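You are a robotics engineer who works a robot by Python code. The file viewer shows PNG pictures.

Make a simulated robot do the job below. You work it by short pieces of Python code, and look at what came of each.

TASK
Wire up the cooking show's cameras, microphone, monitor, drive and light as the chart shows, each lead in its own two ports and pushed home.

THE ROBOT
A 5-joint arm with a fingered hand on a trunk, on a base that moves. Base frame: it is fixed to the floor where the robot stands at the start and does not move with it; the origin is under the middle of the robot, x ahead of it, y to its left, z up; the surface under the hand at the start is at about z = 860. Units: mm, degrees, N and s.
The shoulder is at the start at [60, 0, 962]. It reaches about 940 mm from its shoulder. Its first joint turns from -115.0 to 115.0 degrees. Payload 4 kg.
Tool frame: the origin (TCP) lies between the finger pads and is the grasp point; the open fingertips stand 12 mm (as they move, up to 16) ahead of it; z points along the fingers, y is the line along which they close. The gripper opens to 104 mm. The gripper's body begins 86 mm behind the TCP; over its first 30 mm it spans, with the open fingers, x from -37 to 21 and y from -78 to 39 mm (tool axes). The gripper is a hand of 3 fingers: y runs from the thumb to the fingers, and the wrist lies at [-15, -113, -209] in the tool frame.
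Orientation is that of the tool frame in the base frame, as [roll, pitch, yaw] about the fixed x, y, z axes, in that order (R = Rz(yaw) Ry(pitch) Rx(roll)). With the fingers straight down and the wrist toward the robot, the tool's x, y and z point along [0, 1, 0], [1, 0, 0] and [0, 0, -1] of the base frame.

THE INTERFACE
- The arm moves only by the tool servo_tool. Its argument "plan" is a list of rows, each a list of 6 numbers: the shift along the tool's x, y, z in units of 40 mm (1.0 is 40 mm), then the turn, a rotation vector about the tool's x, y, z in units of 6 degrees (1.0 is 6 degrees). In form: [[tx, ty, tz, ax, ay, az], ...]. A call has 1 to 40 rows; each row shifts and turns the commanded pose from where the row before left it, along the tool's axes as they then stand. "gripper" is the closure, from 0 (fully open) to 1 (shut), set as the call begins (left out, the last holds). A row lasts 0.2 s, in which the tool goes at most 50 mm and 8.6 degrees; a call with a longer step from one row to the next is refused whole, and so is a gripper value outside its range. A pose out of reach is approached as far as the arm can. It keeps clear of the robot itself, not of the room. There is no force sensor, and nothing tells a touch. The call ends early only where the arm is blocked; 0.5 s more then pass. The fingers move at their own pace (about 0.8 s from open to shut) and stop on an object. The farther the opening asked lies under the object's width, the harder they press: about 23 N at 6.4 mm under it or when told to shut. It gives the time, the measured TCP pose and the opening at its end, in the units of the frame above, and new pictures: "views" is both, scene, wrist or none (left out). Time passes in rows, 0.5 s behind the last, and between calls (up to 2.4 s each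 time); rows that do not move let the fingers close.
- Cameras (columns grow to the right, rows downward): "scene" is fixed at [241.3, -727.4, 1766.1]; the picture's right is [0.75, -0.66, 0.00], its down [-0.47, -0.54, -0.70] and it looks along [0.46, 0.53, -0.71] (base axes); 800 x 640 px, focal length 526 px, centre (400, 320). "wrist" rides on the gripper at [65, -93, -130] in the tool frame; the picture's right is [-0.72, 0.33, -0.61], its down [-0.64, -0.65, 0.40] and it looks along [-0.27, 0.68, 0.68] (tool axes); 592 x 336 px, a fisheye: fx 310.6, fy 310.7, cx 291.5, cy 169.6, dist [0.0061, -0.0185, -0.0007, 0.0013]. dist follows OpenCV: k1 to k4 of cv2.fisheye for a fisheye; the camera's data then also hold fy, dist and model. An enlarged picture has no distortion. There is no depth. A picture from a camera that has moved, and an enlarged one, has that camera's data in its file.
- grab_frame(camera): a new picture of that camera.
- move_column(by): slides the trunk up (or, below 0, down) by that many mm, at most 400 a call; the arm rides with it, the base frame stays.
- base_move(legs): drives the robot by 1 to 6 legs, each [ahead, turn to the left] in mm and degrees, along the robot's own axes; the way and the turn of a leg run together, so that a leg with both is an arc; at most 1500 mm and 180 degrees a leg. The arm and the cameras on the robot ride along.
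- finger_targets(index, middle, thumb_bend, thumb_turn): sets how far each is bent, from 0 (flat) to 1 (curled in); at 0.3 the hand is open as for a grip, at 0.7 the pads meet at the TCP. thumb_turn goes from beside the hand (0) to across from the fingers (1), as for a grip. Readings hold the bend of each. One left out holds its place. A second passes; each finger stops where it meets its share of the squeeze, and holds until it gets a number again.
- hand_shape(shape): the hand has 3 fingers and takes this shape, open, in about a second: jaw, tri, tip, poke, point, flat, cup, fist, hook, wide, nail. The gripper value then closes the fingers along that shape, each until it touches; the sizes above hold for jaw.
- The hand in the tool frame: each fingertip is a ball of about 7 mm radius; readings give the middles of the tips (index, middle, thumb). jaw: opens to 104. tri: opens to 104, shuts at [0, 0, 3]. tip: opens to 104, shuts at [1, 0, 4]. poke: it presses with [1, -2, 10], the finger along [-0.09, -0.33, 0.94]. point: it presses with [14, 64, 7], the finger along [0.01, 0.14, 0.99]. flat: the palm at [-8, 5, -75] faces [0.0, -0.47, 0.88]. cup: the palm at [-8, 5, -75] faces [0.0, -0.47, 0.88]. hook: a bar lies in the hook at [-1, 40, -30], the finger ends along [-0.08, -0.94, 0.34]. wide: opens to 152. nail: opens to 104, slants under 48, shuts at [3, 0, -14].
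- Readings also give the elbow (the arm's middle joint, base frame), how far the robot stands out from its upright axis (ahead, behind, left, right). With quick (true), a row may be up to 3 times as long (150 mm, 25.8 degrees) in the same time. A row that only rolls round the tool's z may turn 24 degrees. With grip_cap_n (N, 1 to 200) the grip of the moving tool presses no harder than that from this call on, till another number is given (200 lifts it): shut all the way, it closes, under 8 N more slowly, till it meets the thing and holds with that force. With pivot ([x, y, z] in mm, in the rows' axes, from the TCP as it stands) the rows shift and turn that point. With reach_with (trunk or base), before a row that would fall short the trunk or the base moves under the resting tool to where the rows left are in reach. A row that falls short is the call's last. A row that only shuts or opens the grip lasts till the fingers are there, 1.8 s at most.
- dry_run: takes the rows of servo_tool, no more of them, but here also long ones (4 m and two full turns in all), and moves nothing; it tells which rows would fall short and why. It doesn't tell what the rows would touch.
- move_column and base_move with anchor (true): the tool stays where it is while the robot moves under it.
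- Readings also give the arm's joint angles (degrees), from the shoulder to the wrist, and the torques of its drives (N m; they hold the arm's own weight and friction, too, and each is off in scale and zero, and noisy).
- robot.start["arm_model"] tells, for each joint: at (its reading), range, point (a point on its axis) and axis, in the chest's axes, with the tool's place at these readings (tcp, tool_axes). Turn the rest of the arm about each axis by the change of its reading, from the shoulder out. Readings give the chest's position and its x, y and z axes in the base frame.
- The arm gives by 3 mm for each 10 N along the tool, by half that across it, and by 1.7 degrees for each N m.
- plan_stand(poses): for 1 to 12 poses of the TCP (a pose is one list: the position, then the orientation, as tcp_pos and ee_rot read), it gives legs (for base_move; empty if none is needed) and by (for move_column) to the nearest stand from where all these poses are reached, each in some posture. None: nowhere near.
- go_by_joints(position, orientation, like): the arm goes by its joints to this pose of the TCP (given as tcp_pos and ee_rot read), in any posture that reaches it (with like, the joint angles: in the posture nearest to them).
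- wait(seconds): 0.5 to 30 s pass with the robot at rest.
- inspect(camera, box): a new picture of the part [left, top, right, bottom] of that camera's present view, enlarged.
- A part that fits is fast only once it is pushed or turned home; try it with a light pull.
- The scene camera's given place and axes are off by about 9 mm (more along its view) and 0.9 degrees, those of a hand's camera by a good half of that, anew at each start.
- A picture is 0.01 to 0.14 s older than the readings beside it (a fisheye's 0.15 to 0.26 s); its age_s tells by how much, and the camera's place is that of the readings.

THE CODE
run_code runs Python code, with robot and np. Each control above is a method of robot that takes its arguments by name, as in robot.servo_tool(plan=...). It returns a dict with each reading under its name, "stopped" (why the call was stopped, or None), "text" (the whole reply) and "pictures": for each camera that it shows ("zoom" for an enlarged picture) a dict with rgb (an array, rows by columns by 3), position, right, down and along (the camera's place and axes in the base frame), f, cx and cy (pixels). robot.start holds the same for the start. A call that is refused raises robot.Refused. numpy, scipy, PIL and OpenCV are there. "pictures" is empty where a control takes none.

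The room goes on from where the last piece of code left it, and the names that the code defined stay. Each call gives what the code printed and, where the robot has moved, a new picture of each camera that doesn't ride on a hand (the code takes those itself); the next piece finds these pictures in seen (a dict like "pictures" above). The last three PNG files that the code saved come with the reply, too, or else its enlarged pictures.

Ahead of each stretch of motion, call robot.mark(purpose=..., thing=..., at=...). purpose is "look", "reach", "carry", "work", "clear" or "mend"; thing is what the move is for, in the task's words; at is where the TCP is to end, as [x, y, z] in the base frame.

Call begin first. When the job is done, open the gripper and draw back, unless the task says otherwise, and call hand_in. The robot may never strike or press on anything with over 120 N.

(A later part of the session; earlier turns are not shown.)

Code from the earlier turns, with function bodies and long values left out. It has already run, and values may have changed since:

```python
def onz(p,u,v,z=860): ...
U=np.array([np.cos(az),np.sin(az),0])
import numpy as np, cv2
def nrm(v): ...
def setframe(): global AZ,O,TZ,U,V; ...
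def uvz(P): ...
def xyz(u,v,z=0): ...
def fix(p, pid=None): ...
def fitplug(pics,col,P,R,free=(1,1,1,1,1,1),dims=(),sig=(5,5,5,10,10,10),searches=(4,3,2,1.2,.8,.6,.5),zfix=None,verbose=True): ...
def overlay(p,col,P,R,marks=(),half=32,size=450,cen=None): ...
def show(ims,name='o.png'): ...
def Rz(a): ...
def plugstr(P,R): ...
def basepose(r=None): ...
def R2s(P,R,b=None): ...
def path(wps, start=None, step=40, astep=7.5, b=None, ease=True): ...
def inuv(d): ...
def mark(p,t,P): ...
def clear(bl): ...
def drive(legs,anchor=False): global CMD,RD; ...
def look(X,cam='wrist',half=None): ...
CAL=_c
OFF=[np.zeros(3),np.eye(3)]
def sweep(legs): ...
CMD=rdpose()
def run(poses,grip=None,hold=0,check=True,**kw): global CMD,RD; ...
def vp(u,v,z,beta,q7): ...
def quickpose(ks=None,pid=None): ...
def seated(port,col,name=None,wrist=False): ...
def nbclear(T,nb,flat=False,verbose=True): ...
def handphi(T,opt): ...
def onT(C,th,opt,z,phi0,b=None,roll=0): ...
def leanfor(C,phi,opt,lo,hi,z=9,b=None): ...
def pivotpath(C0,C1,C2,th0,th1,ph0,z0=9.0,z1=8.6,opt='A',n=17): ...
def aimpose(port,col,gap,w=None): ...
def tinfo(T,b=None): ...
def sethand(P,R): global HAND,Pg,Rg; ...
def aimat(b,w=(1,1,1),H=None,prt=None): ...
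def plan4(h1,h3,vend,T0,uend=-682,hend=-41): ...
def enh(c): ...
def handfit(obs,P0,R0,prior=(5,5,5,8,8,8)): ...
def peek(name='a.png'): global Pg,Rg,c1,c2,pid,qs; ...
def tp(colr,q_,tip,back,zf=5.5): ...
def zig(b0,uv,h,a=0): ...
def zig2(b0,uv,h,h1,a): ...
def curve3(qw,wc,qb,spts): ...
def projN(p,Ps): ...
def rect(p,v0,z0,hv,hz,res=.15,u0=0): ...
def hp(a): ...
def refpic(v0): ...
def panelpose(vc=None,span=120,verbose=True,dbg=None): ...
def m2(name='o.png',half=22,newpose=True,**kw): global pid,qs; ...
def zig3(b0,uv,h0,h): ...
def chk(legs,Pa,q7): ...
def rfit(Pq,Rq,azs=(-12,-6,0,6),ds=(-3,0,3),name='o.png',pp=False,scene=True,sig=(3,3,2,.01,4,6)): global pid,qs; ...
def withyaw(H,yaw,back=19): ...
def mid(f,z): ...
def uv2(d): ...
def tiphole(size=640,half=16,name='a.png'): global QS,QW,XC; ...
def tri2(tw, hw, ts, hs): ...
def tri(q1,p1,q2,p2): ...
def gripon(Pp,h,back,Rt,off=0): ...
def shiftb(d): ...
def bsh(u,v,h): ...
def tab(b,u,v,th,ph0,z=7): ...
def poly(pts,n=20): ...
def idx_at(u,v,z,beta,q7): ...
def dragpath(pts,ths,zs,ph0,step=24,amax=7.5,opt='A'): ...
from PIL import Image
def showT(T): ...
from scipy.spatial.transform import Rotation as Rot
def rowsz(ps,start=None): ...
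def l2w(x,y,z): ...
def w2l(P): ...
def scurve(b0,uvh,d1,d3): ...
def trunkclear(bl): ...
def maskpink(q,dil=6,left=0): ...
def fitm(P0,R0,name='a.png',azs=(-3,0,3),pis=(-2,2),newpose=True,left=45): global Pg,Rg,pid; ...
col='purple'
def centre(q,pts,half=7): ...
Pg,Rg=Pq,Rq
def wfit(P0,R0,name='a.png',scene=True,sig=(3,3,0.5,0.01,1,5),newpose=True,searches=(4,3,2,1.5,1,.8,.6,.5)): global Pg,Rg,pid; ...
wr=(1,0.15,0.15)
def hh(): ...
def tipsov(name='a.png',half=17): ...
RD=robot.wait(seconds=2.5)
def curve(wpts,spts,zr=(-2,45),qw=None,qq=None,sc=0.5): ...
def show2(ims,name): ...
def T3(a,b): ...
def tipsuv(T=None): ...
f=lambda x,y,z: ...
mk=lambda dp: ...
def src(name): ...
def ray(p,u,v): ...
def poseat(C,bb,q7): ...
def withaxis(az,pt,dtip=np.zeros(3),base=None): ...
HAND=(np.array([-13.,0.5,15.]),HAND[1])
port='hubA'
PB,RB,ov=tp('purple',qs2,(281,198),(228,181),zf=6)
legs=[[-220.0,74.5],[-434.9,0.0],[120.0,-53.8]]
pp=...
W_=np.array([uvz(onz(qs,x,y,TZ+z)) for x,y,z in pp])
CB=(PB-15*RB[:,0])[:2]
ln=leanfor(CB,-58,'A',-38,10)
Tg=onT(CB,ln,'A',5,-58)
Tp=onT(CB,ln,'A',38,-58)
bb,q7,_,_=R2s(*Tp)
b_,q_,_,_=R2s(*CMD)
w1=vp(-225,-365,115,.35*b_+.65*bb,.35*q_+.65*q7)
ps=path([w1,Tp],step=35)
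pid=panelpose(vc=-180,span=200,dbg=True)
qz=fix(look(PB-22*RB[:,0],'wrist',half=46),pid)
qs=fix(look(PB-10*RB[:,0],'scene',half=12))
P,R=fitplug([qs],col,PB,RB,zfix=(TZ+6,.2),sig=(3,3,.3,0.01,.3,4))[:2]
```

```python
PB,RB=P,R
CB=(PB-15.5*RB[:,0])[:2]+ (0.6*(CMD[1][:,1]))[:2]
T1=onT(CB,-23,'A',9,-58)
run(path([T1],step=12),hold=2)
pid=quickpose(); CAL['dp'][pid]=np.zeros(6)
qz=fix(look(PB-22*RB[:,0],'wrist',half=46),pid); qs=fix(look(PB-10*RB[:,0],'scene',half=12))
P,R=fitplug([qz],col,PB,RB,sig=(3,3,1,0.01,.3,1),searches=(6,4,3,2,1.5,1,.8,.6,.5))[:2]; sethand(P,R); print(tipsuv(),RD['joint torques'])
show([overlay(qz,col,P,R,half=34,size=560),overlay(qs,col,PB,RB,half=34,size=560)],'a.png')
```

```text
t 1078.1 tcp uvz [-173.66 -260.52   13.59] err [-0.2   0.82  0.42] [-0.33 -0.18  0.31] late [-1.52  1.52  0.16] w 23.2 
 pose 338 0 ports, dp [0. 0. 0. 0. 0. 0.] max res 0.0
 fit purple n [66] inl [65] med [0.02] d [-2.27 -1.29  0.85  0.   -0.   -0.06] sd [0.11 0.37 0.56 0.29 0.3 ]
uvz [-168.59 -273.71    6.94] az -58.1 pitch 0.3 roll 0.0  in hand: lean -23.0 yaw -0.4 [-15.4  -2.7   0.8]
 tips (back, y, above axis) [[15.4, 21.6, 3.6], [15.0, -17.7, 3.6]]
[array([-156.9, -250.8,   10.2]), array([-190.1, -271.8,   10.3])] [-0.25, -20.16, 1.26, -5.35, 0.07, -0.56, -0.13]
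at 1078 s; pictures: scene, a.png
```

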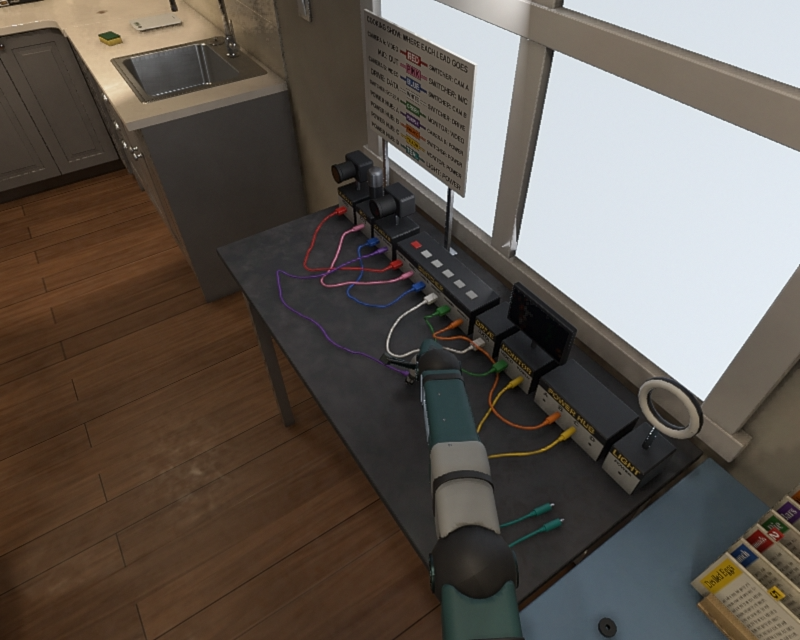

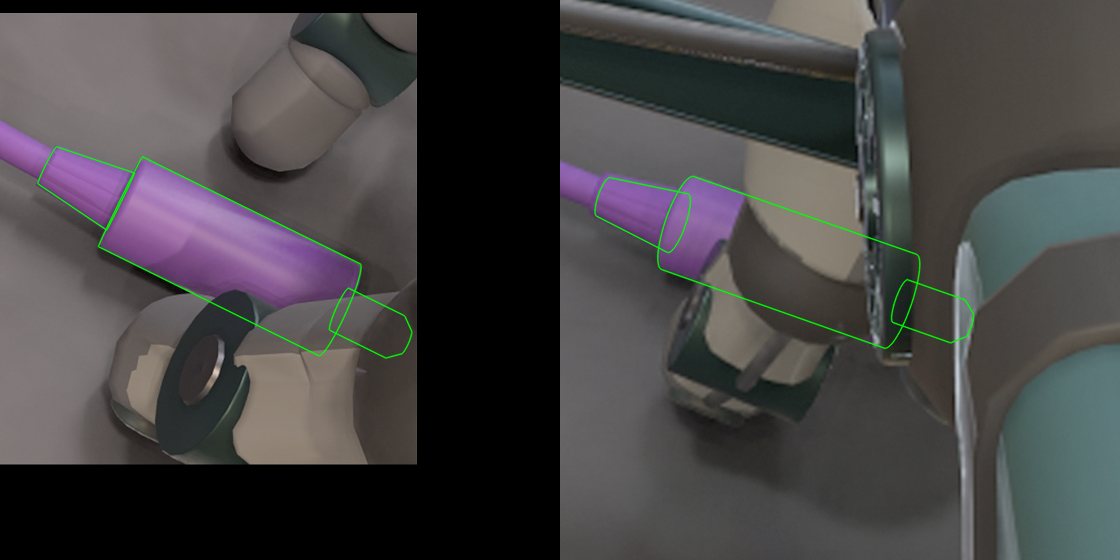

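```python
CB=CB-2.6*(CMD[1][:,1])[:2]
T1=onT(CB,-23,'A',5.2,-58)
run([T1],hold=1)
run([T1],grip=.935,hold=3,grip_cap_n=7); print(np.round(RD['fingertips'],1),RD['joint torques'])
wfit(P,R,scene=False,sig=(3,3,1,0.01,.3,3)); print(hh())
```

```text
t 1078.6 tcp uvz [-173.91 -261.09   12.75] err [1.76 1.62 3.38] [-0.12 -0.18  0.26] late [0.92 2.56 0.52] w 23.6 
t 1079.9 tcp uvz [-176.33 -262.08   12.88] err [-0.66  0.63  3.5 ] [-0.29 -0.08  0.3 ] late [0.06 0.59 0.14] w 9.0 
[[  0.7   9.5   2.6]
 [ -9.   -4.2 -52.7]
 [  0.7 -13.6   3.2]] [0.38, -17.09, 1.34, -4.11, 0.05, -0.34, -0.17]
 pose 339 0 ports, dp [0. 0. 0. 0. 0. 0.] max res 0.0
 fit purple n [47] inl [45] med [0.04] d [-0.06 -2.7  -0.29  0.   -0.03  2.18] sd [0.12 0.49 0.75 0.3  0.36]
uvz [-170.43 -274.78    6.65] az -55.9 pitch 0.4 roll -0.0  in hand: lean -23.1 yaw 1.8 [-15.2  -1.8   0.4]
 tips (back, y, above axis) [[15.2, 11.3, 4.2], [16.1, -11.8, 3.6]]
 tips apart 23.1 [0.38, -17.09, 1.34, -4.11, 0.05, -0.34, -0.17]
-3.461895080042441
at 1080 s; pictures: scene, a.png
```

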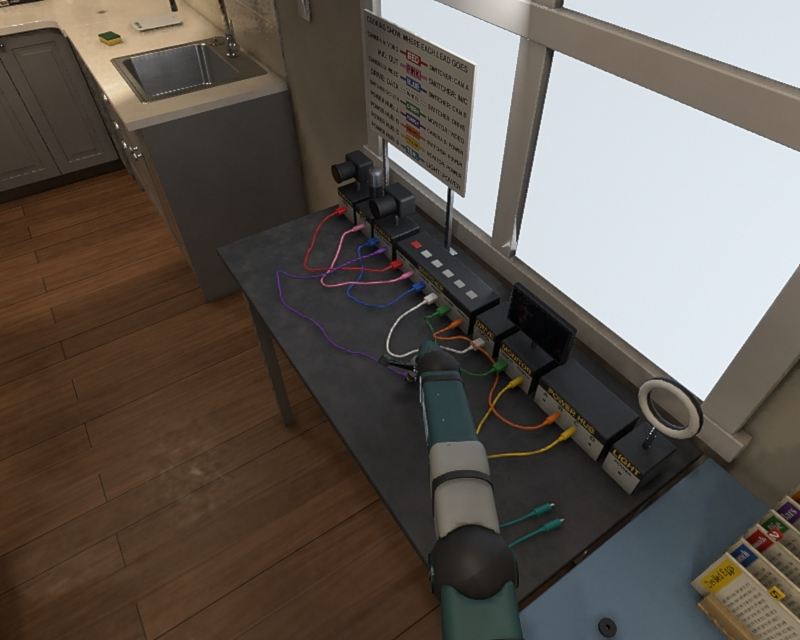

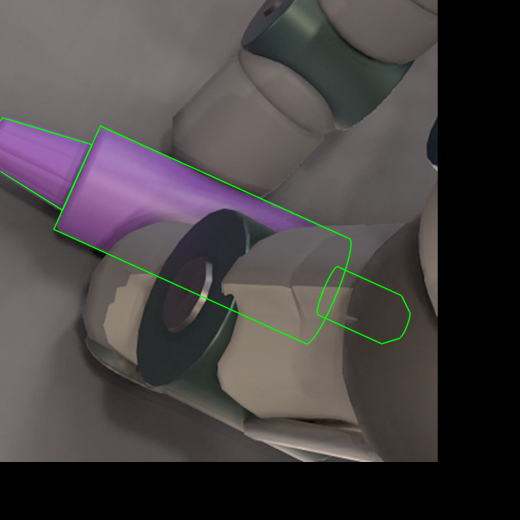

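```python
C0=uvz(np.r_[CB,0])[:2]
pts=[(C0[0],C0[1],11.5),(-186,-300,12),(-215,-370,12),(-245,-430,12),(-258,-462,11.5)]
ws=[]; ph=-58
for u,v,z in pts:
    T=onT(xyz(u,v,0)[:2],-23,'A',z,ph); ph=handphi(T,'A'); ws.append(T)
print(ph,tinfo(ws[-1]))
ps=path(ws,step=15); print(rowsz(ps))
mark('carry','purple lead, plug for hub port A',xyz(-30,-477,36))
run(ps,hold=2); print(np.round(RD['fingertips'],1),RD['joint torques'])
wfit(CMD[0]+CMD[1]@HAND[0],CMD[1]@HAND[1],scene=False,sig=(3,3,2,0.01,3,4))
qs=fix(look(xyz(-200,-100,0),'scene',half=150)); Image.fromarray(qs['rgb']).save('b.png')
```

```text
-60.8695349267804 tcp [-257. -462.   16.] D 467 ok True q [ -8.  36. 108.  -7.  35.] beta 43 cam [-343. -501.  161.]
(array([0. , 0.3, 0.3, 0.2, 0.2, 0.2, 0.2, 0.2, 0.2, 0.1, 0.1, 0.1, 0.2, 0.2, 0.3, 0.1]), array([ 6.6, 14.9, 14.9, 14.9, 14.9, 14.9, 14.9, 14.9, 14.9, 14.9, 14.9, 14.9, 14.9, 14.9, 14.9,  4.5]))
t 1083.7 tcp uvz [-257.29 -460.66   16.04] err [0.21 1.22 0.36] [-0.18 -0.05  0.16] late [0.03 2.04 0.8 ] w 9.6 
[[  0.6   9.2   3.5]
 [ -7.8  -4.  -53.8]
 [  0.6 -11.8   3. ]] [-0.43, -13.31, 1.34, -4.28, 0.07, -0.47, -0.11]
 pose 340 0 ports, dp [0. 0. 0. 0. 0. 0.] max res 0.0
 fit purple n [48] inl [46] med [0.03] d [-0.67  1.65 -0.51  0.    0.95 -0.53] sd [0.19 0.66 1.01 2.49 1.66]
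uvz [-251.36 -473.51    8.62] az -59.6 pitch -0.9 roll 0.1  in hand: lean -22.0 yaw 1.1 [-15.9  -1.1   1.4]
 tips (back, y, above axis) [[15.9, 10.3, 4.2], [16.1, -10.7, 4.6]]
 tips apart 21.0 [-0.43, -13.31, 1.34, -4.28, 0.07, -0.47, -0.11]
at 1084 s; pictures: scene, a.png, b.png
```

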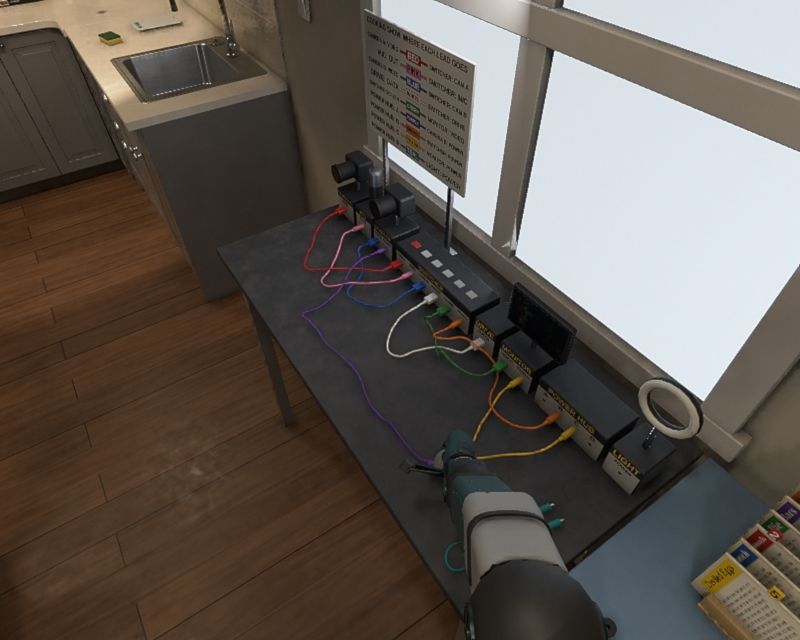

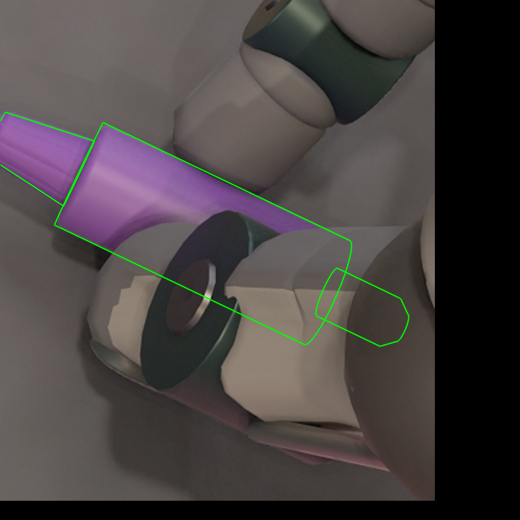

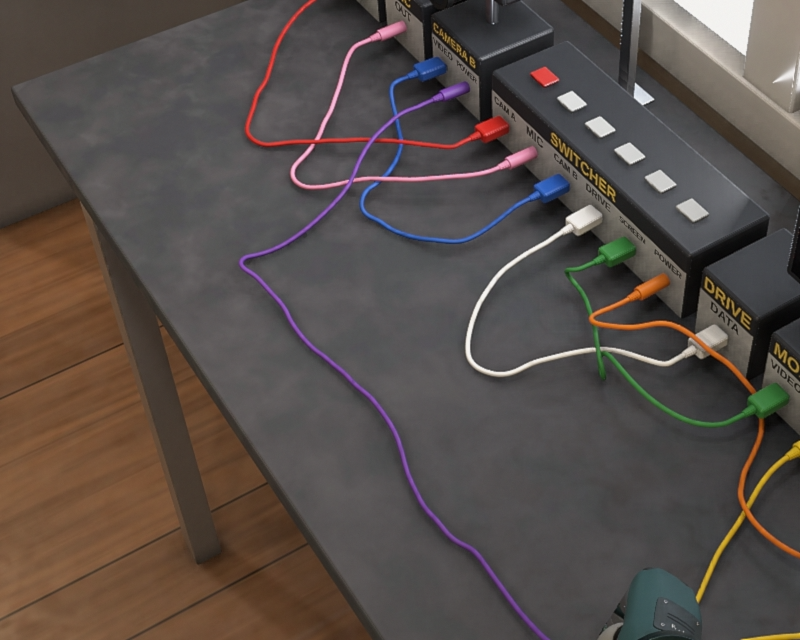

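```python
C0=xyz(-258,-462,0)[:2]; C1=xyz(-244,-476,0)[:2]; C2=xyz(-225,-482,0)[:2]
T1=onT(C0,-23,'A',6.0,-61)
run([T1],hold=0)
ps=pivotpath(C0,C1,C2,-23,54,-61,5.8,4.2,n=20); ph=handphi(ps[-1],'A')
ps+=[onT(C2,51,'A',4.4,ph)]
print(rowsz(ps,T1),ph,tinfo(ps[-1]))
run([T1,T1]+ps,grip=.897,hold=2,grip_cap_n=10); print(np.round(RD['fingertips'],1),RD['joint torques'])
ph=handphi(CMD,'A'); R0=Rz(AZ+ph-6); P0=np.r_[C2,TZ+6]+16*R0[:,0]
wfit(P0,R0,scene=False,sig=(4,4,2,0.01,2,8),searches=(6,4,3,2,1.5,1,.8,.6,.5)); print(hh(),tipsuv())
qwf=fix(robot.grab_frame(camera='wrist')['pictures']['wrist'],pid)
Image.fromarray(qwf['rgb']).resize((1184,672),Image.LANCZOS).save('b.png')
```

```text
t 1084.4 tcp uvz [-258.65 -461.53   11.06] err [-1.16  0.36  0.88] [-0.12 -0.04  0.1 ] late [-1.84 -0.22 -1.08] w 9.9 
(array([5.5, 5.8, 6. , 6.3, 6.5, 6.6, 6.6, 6.5, 6.3, 6.1, 5.8, 5.6, 5.3, 5. , 4.8, 4.6, 4.5, 4.3, 4.2, 4.1, 3.3]), array([1.8, 1.8, 1.7, 1.7, 1.7, 1.7, 1.7, 1.7, 1.7, 1.8, 1.8, 1.8, 1.9, 1.9, 1.9, 1.9, 2. , 2. , 2.1, 2.1, 0.4])) 15.817342524172602 tcp [-229. -483.    6.] D 425 ok True q [-10.  39. 117. -36. -64.] beta 60 cam [-342. -609.   38.]
t 1089.5 tcp uvz [-231.08 -483.18   10.05] err [-2.11 -0.66  4.36] [ 0.32 -0.42  0.22] late [-2.39 -0.91  1.02] w 8.3 
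[[  0.4  12.    5. ]
 [ -8.7  -4.9 -48.2]
 [  0.2 -14.7   3.1]] [2.15, -8.63, 1.21, -1.19, 0.06, 0.48, -0.05]
 pose 341 0 ports, dp [0. 0. 0. 0. 0. 0.] max res 0.0
 fit purple n [51] inl [50] med [0.04] d [ 1.4   2.53 -1.02  0.    0.76 -9.42] sd [0.68 0.78 0.2  1.04 4.44]
uvz [-208.   -479.37    4.78] az -0.9 pitch -0.8 roll -0.1  in hand: lean 52.2 yaw -15.6 [-10.4  -2.2  21.5]
 tips (back, y, above axis) [[22.8, 14.2, 1.6], [16.9, -12.5, 2.9]]
 tips apart 26.7 [2.15, -8.63, 1.21, -1.19, 0.06, 0.48, -0.05]
2.3295745245975903 [array([-228.2, -469.7,    5.6]), array([-222.7, -495.9,    6.9])]
at 1090 s; pictures: scene, a.png, b.png
```

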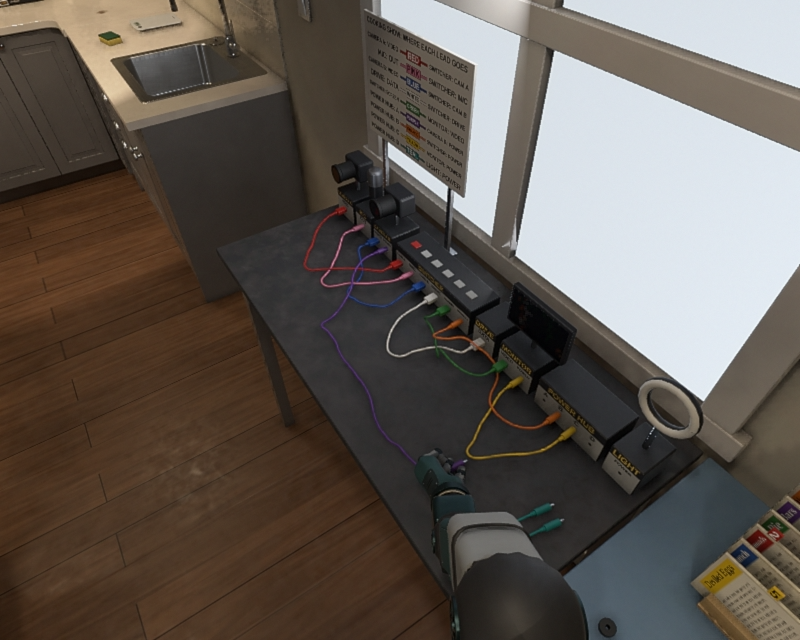

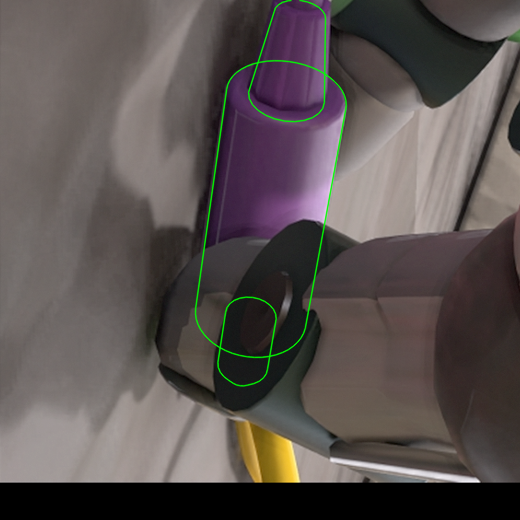

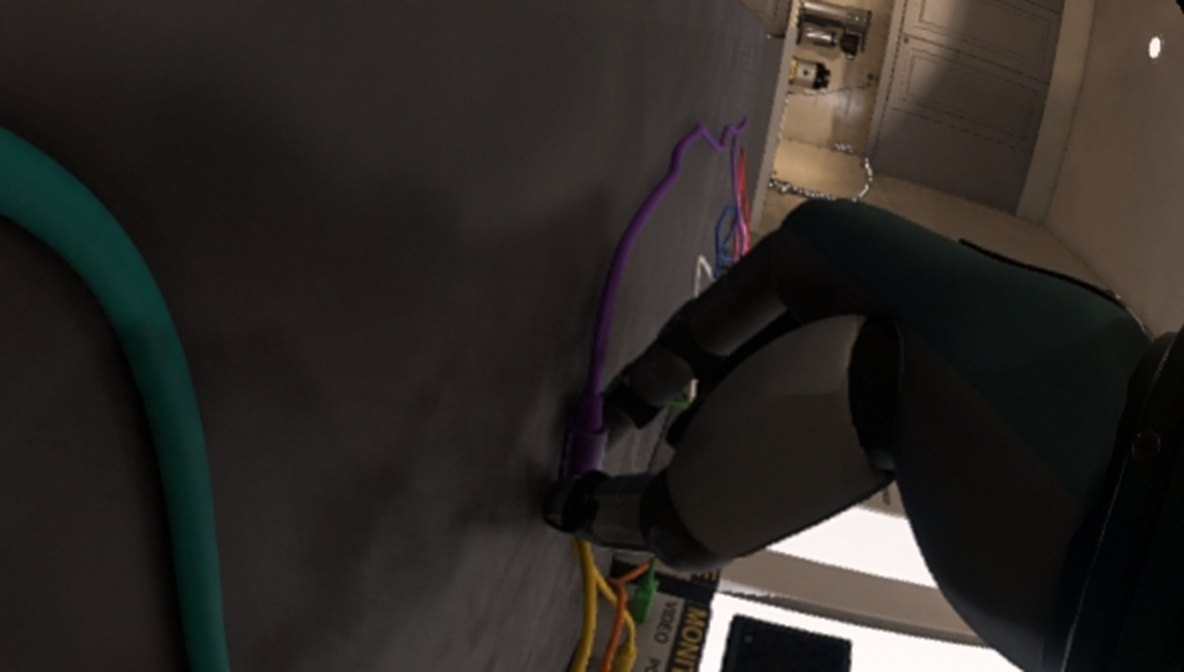

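```python
T=onT(C2+(1.0*U)[:2],51,'A',7.0,ph)
run([T],hold=0)
run([T],grip=.935,hold=3,grip_cap_n=7); print(np.round(RD['fingertips'],1),RD['joint torques'])
wfit(Pg,Rz(AZ+6),sig=(4,4,2,0.01,2,8),searches=(6,4,3,2,1.5,1,.8,.6,.5)); print(hh(),tipsuv())
qs=fix(look(xyz(-190,-478,3),'scene',half=18)); Image.fromarray(qs['rgb']).save('b.png')
```

```text
t 1090.1 tcp uvz [-228.87 -482.16   10.11] err [-0.9   0.35  1.82] [ 0.03 -0.16  0.18] late [-0.35 -0.12  0.57] w 8.2 
t 1091.4 tcp uvz [-228.34 -482.49   10.16] err [-0.37  0.01  1.87] [-0.01 -0.19  0.14] late [-0.27 -0.11  0.52] w 6.8 
[[  1.2  10.    3.9]
 [ -7.7  -2.9 -56.6]
 [  0.3 -12.    3. ]] [0.37, -11.42, 1.31, -2.25, 0.07, -0.08, -0.07]
 pose 342 0 ports, dp [0. 0. 0. 0. 0. 0.] max res 0.0
 fit purple n [34, 51] inl [28, 47] med [0.14, 0.03] d [-1.04 -2.92  1.33  0.   -1.11 -8.45] sd [0.12 0.06 0.11 0.65 0.36]
uvz [-208.67 -484.59    6.4 ] az -2.5 pitch 1.1 roll 0.1  in hand: lean 50.0 yaw -17.0 [-8.7 -7.  16.8]
 tips (back, y, above axis) [[20.5, 17.0, 0.7], [14.1, -5.0, 2.0]]
 tips apart 22.0 [0.37, -11.42, 1.31, -2.25, 0.07, -0.08, -0.07]
1.4145007947574662 [array([-228.4, -472.1,    6.2]), array([-222.9, -493.4,    7.6])]
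at 1091 s; pictures: scene, a.png, b.png
```

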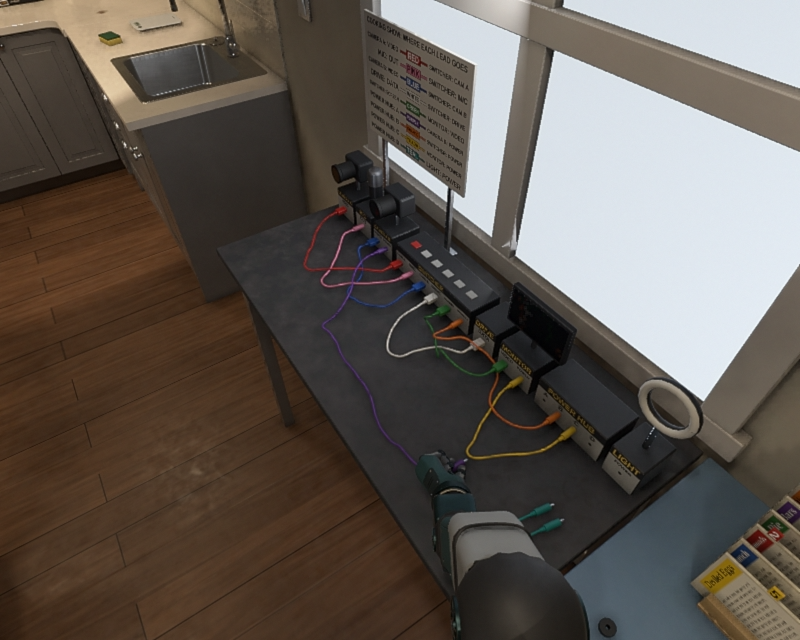

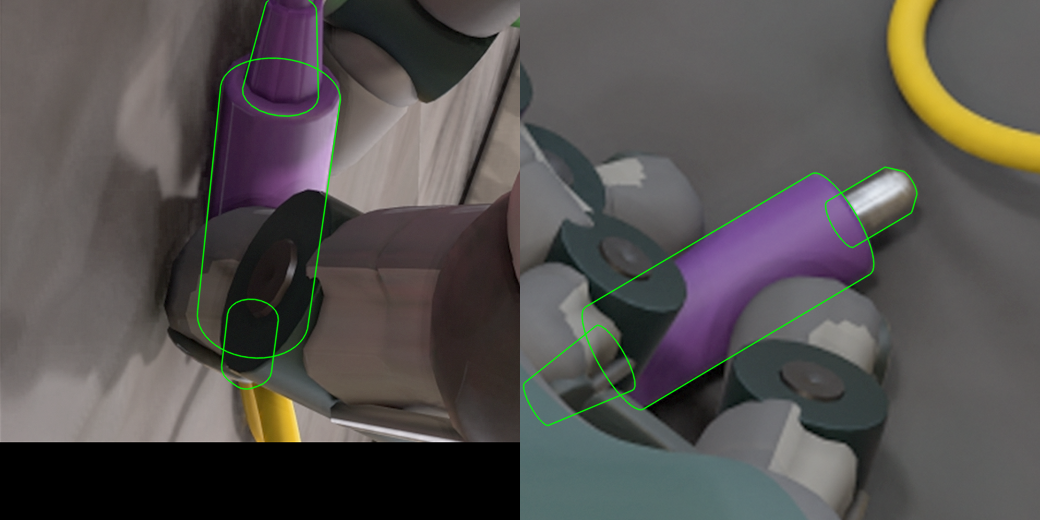

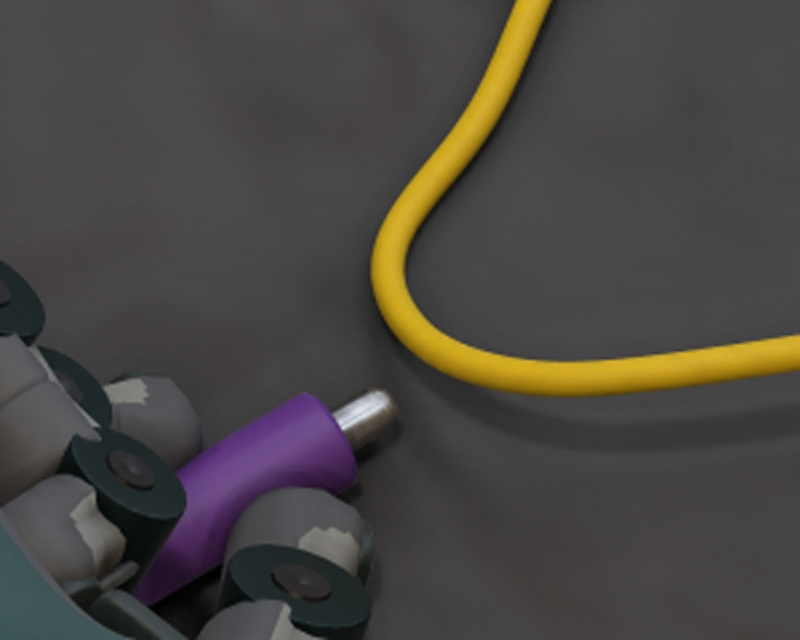

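```python
for p in [(388,270),(393,300),(405,325),(425,348)]: print(uvz(onz(qs,*p,TZ+3)).round(1))
Xc=onz(qs,397,310,TZ+3); tgt=Xc+4.8*Rg[:,0]; d=tgt-Pg; d[2]=0; print(inuv(d))
T0=CMD
ws=[mk(np.array([0,0,8.5])),mk(d*.5+[0,0,9.5]),mk(d+[0,0,9.]),mk(d+[0,0,5.5])]
run(path(ws,step=7),hold=2)
wfit(CMD[0]+CMD[1]@HAND[0],CMD[1]@HAND[1],sig=(3,3,2,0.01,3,5)); print(hh(),tipsuv())
qs=fix(look(xyz(-190,-478,3),'scene',half=14)); Image.fromarray(qs['rgb']).save('b.png')
```

```text
[-187.4 -469.8    3. ]
[-189.5 -473.3    3. ]
[-190.4 -476.7    3. ]
[-190.3 -480.4    3. ]
[23.56  9.8   0.  ]
t 1093.4 tcp uvz [-203.88 -473.89   15.23] err [ 0.55 -1.26  1.47] [-0.14 -0.03  0.04] late [ 0.44 -1.05  0.19] w 9.6 
 pose 343 0 ports, dp [0. 0. 0. 0. 0. 0.] max res 0.0
 fit purple n [46, 44] inl [38, 41] med [0.22, 0.04] d [-0.42 -0.12  0.89  0.   -0.21  1.87] sd [0.12 0.06 0.08 0.51 0.42]
uvz [-185.2  -474.71   11.04] az -1.6 pitch 1.6 roll -0.2  in hand: lean 49.9 yaw -15.2 [-7.9 -5.1 16.7]
 tips (back, y, above axis) [[18.8, 16.7, 1.8], [13.4, -7.5, 2.5]]
 tips apart 24.2 [0.19, -14.03, 1.19, -3.35, 0.06, -0.56, -0.1]
1.9797059211301637 [array([-204.1, -460.9,   12.1]), array([-199.4, -484.7,   13. ])]
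at 1093 s; pictures: scene, a.png, b.png
```

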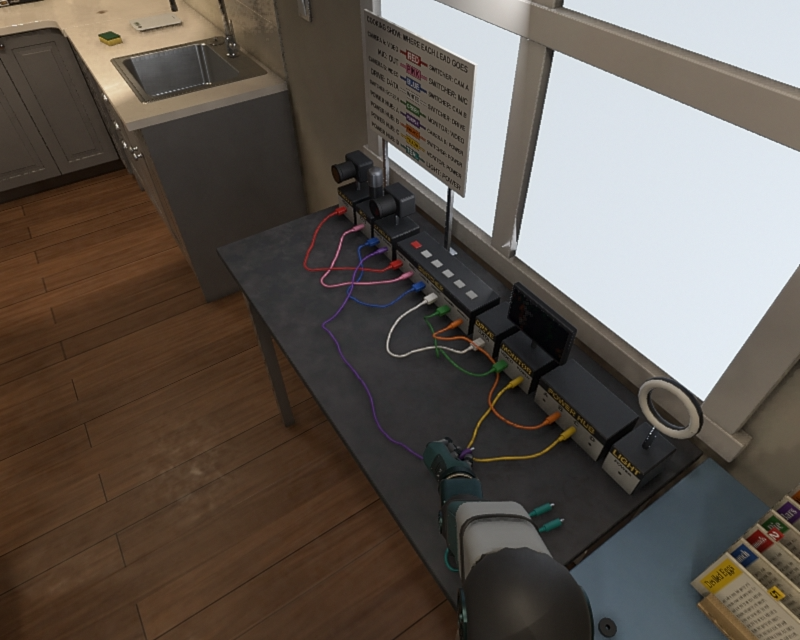

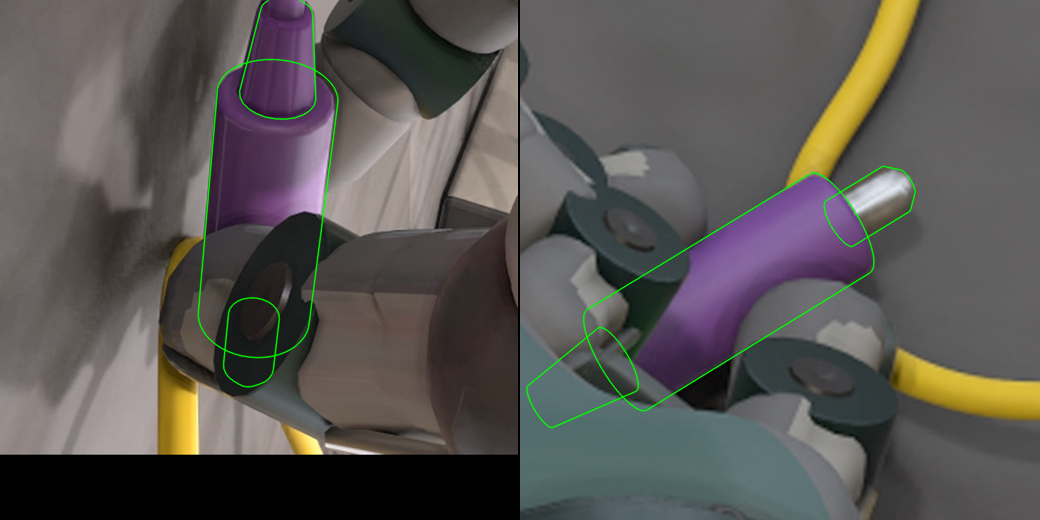

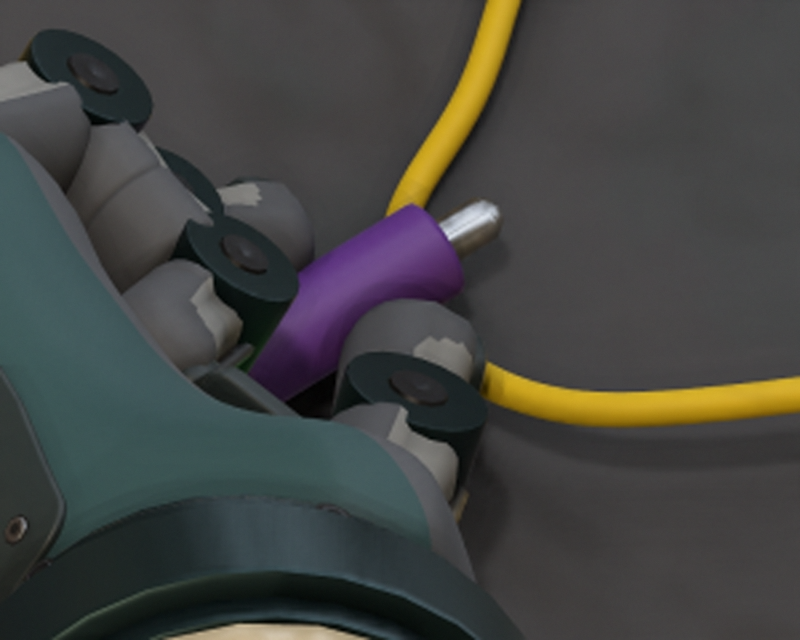

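```python
run([mk(d+[0,0,3.]),mk(d+[0,0,1.]),mk(d+[0,0,-0.6])],hold=2,grip_cap_n=3.5)
wfit(Pg-[0,0,1.5],Rg@Rot.from_euler('y',-6,degrees=True).as_matrix(),sig=(3,3,2,0.01,4,5)); print(hh(),tipsuv())
```

```text
t 1094.9 tcp uvz [-205.44 -473.43    8.91] err [-1.01 -0.79  1.25] [-0.08 -0.    0.01] late [-1.14  0.23 -1.23] w 6.9 
 pose 344 0 ports, dp [0. 0. 0. 0. 0. 0.] max res 0.0
 fit purple n [37, 48] inl [34, 47] med [0.15, 0.03] d [ 0.59  0.58 -1.83  0.    0.98  1.69] sd [0.12 0.06 0.11 0.68 0.38]
uvz [-184.32 -473.72    7.55] az 0.1 pitch 6.6 roll -0.4  in hand: lean 44.7 yaw -13.4 [-11.7  -5.2  16.9]
 tips (back, y, above axis) [[20.9, 16.8, 0.6], [15.9, -7.9, 1.9]]
 tips apart 24.7 [0.52, -11.88, 1.18, -2.65, 0.07, -0.18, -0.08]
0.8636184894943574 [array([-204.1, -461.7,    7.3]), array([-199.2, -485.9,    8.5])]
at 1095 s; pictures: scene, a.png
```

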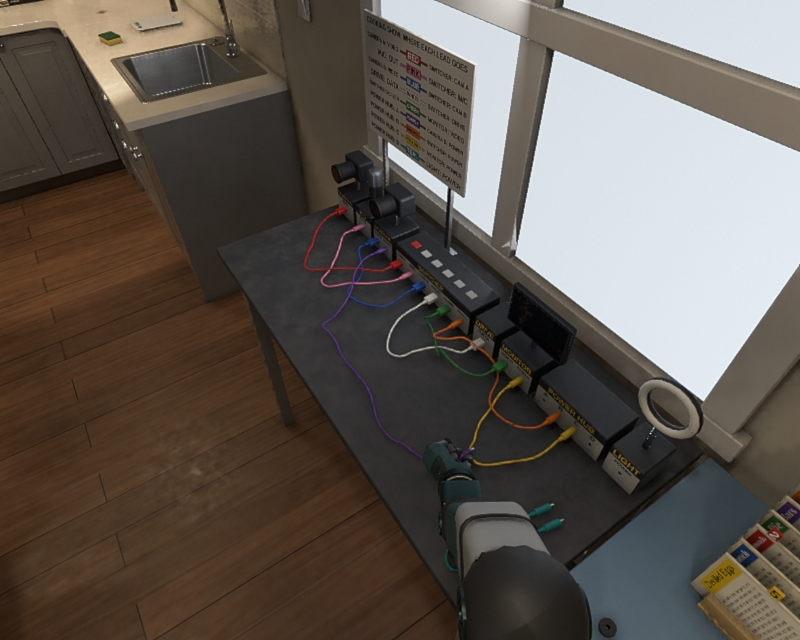

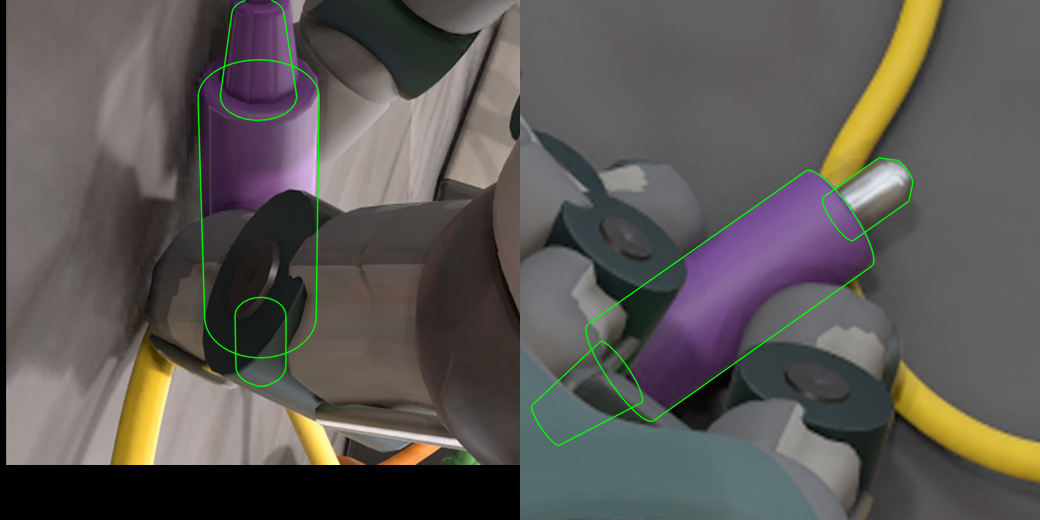

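```python
run([CMD],grip=1.0,hold=1,grip_cap_n=10); print(np.round(RD['fingertips'],1))
T0=CMD
ws=[mk(np.array([0,0,18.])-1*U),mk(np.array([0,0,44.])+10*U)]
run(path(ws,step=10),hold=2); print(np.round(RD['fingertips'],1))
pid=panelpose(span=200)
wfit(CMD[0]+CMD[1]@HAND[0],CMD[1]@HAND[1],sig=(3,3,2,0.01,4,5),newpose=False); print(hh(),tipsuv())
A=aimpose(port,col,7,wr); showT(A); print(nbclear(A,'hubB'),nbclear(A,'mon_power'))
```

```text
t 1095.9 tcp uvz [-203.22 -472.41   10.43] err [1.21 0.23 2.77] [ 0.11 -0.05 -0.05] late [ 0.85  1.41 -0.41] w 5.0 
[[  2.4   9.7   4.8]
 [ -9.1  -2.7 -57. ]
 [ -0.1 -12.8   3.1]]
t 1097.6 tcp uvz [-194.39 -472.87   50.5 ] err [ 0.05 -0.27 -1.14] [-0.09  0.07  0.05] late [-0.34  0.36 -1.34] w 1.8 
[[  0.7  10.2   5.3]
 [ -9.1  -2.7 -57. ]
 [ -0.1 -12.8   3.1]]
 panel pose 345 14 patches, dp [ 0.38 -1.75  1.57] [-0.15 -0.02 -0.01] rms 0.07 | ports: pose 345 0 ports, dp [0. 0. 0. 0. 0. 0.] max res 0.0
 fit purple n [28, 30] inl [28, 25] med [0.03, 0.18] d [-1.07 -2.06 -2.98  0.   -0.72  8.78] sd [0.12 0.13 0.14 0.71 0.57]
uvz [-174.22 -472.88   47.46] az 8.5 pitch 7.4 roll -1.7  in hand: lean 44.1 yaw -4.6 [-8.6 -2.7 18.3]
 tips (back, y, above axis) [[16.7, 12.9, 2.8], [15.8, -10.1, 5.0]]
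 tips apart 23.0 [-0.02, -13.19, 1.46, -3.77, 0.05, -0.69, -0.12]
4.212222167001757 [array([-192.7, -462.5,   47.8]), array([-188.8, -485.2,   50.2])]
 aim uvz [ -16.02 -476.84   31.26] az -0.4 pitch 0.3 roll -11.2 584
tcp [ -35. -474.   38.] D 584 ok True q [  2.  50.  79.   4. -67.] beta 48 cam [-165. -568.  104.] z [ 0.7  -0.07 -0.71] y [-0.07  0.98 -0.17] x [-0.71 -0.17 -0.68]
{'body': (np.float64(14.8), 'th1'), 'boot': (np.float64(15.0), 'th2'), 'cord': (np.float64(16.3), 'th2'), 'table': (np.float64(25.6), 'idx1')} {'body': (np.float64(30.4), 'idx2'), 'boot': (np.float64(27.5), 'idx3'), 'cord': (np.float64(25.0), 'idx3'), 'table': (np.float64(25.6), 'idx1')}
at 1101 s; pictures: scene, a.png
```

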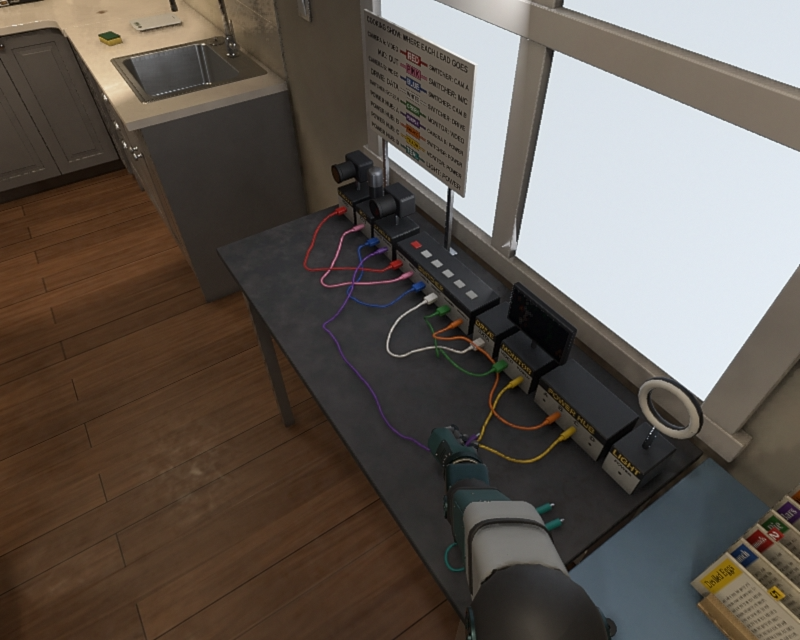

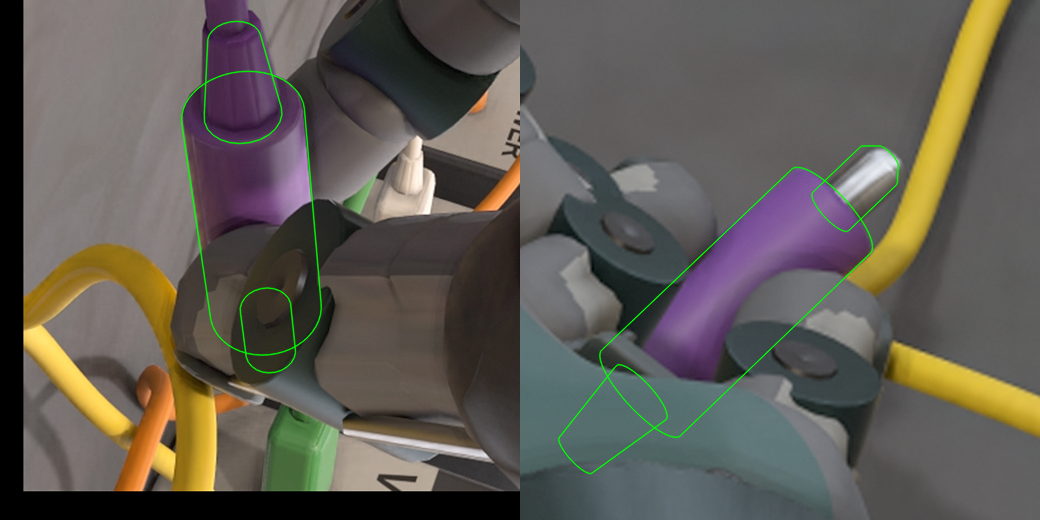

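```python
qz=fix(look(CMD[0]+[0,0,-12]+8*U,'wrist',half=60),pid); qs=fix(look(CMD[0]+25*U,'scene',half=28))
a=np.clip(qz['rgb']*1.3,0,255).astype(np.uint8)
Image.fromarray(a).resize((888,888),Image.LANCZOS).save('b.png'); Image.fromarray(qs['rgb']).save('a.png')
qwf=fix(robot.grab_frame(camera='wrist')['pictures']['wrist'],pid)
Image.fromarray(qwf['rgb']).resize((1184,672),Image.LANCZOS).save('c.png')
```

```text
at 1102 s; pictures: b.png, a.png, c.png
```

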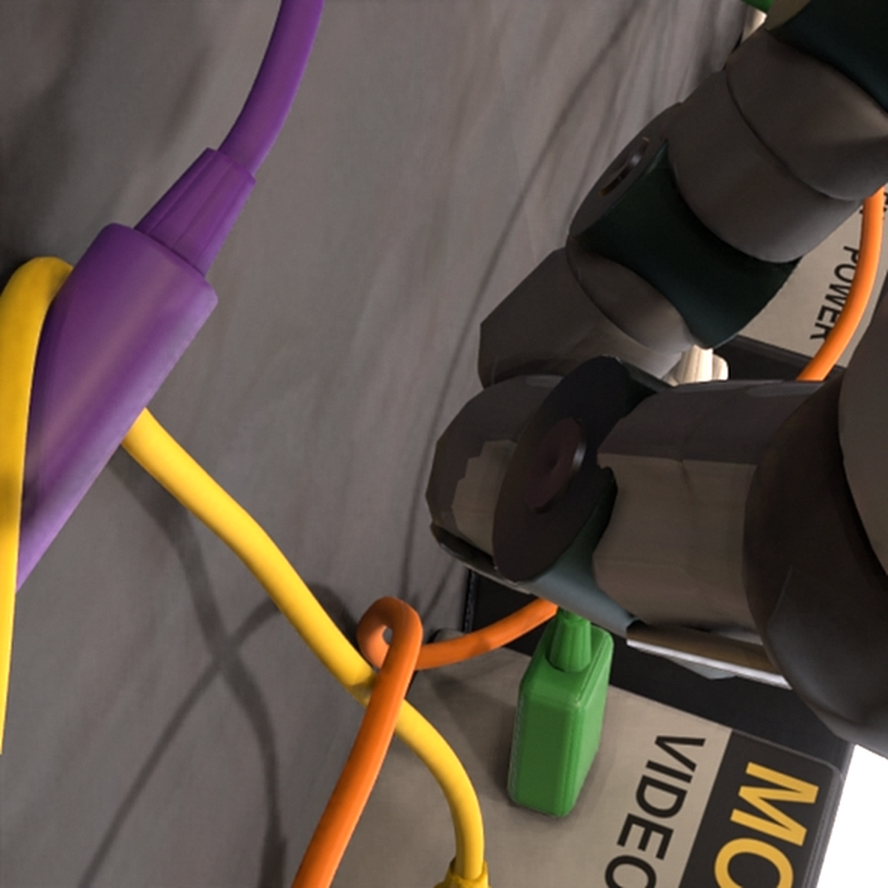

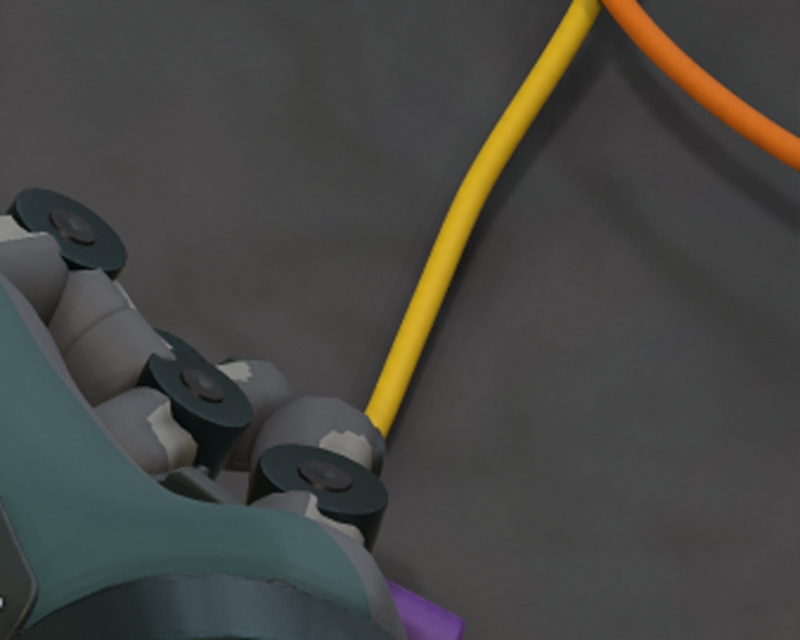

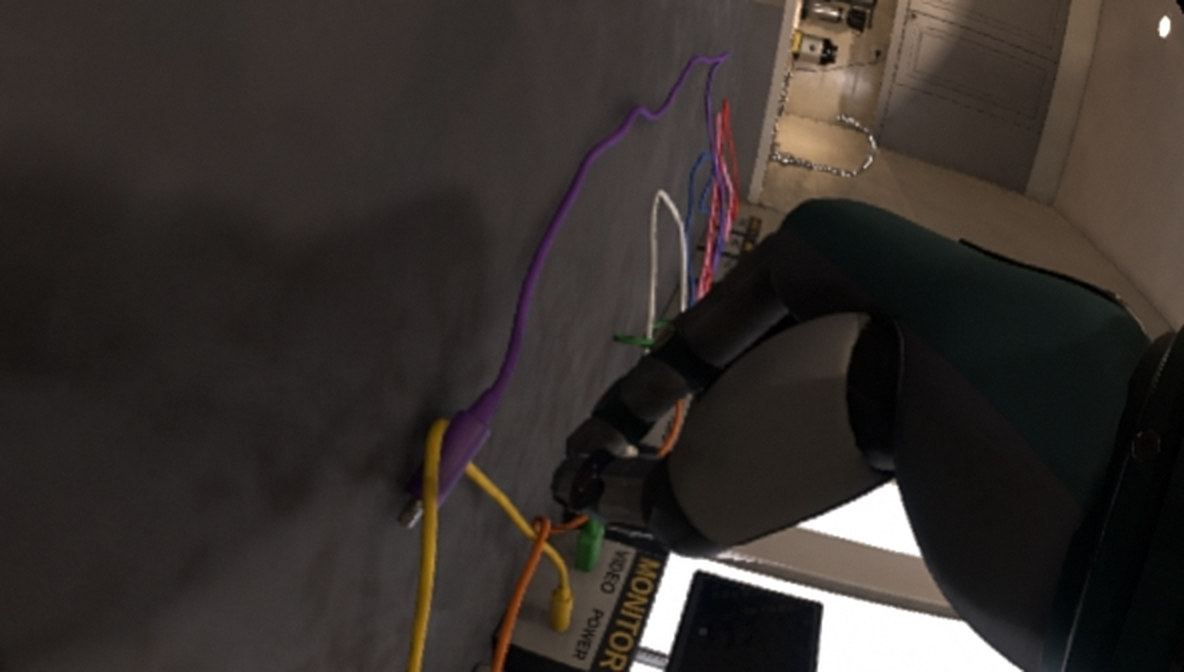

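```python
def unfish(q,x,y):
    mx=(x-q['cx'])/q['f']; my=(y-q['cy'])/q['fy']; td=np.hypot(mx,my); th=td; k=q['dist']
    for _ in range(8): th=td/(1+k[0]*th**2+k[1]*th**4+k[2]*th**6+k[3]*th**8)
    d=q['along']*np.cos(th)+(q['right']*mx+q['down']*my)/td*np.sin(th); return np.array(q['position']),d
def wz(x,y,z,q=None):
    o,d=unfish(q or qwf,x/2,y/2); return o+d*(TZ+z-o[2])/d[2]
tipP=wz(404,524,4); rear=wz(470,425,10); print(uvz(tipP),uvz(rear),np.linalg.norm(tipP-rear))
dd=nrm(tipP-rear); R0=Rz(np.degrees(np.arctan2(dd[1],dd[0])))@Rot.from_euler('y',8,degrees=True).as_matrix(); P0=rear+29.6*R0[:,0]
qz=fix(look(P0-15*R0[:,0],'wrist',half=50),pid); qs=fix(look(P0,'scene',half=22))
P,R=fitplug([qz,qs],col,P0,R0,sig=(5,5,2,0.01,5,8),searches=(6,4,3,2,1.5,1,.8,.6,.5))[:2]; print(plugstr(P,R))
show([overlay(q_,col,P,R,half=40,size=600) for q_ in (qz,qs)],'a.png')
for p_,c_ in (('mon_power','yellow'),('hubC','yellow'),('hubB','orange'),('camB_power','purple')): seated(p_,c_)
```

```text
[-169.26 -502.26    4.  ] [-186.77 -470.46   10.  ] 36.79090366575896
 fit purple n [70, 20] inl [69, 20] med [0.12, 0.02] d [-1.14 -2.37  1.2   0.    2.69  0.73] sd [0.09 0.2  0.1  0.58 1.2 ]
uvz [-175.05 -496.25    6.54] az -60.4 pitch -10.7 roll 0.1
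mon_power yellow uvz [  -0.08 -411.67   31.35] az 0.9 pitch 0.4 roll -0.0
hubC yellow uvz [  -0.5  -557.17   31.33] az 1.4 pitch 0.8 roll -0.0
hubB orange uvz [   0.18 -516.83   31.28] az 0.6 pitch -0.6 roll 0.0
camB_power purple uvz [  0.05 106.76  31.32] az -0.4 pitch -1.3 roll -0.0
at 1102 s; pictures: a.png
```

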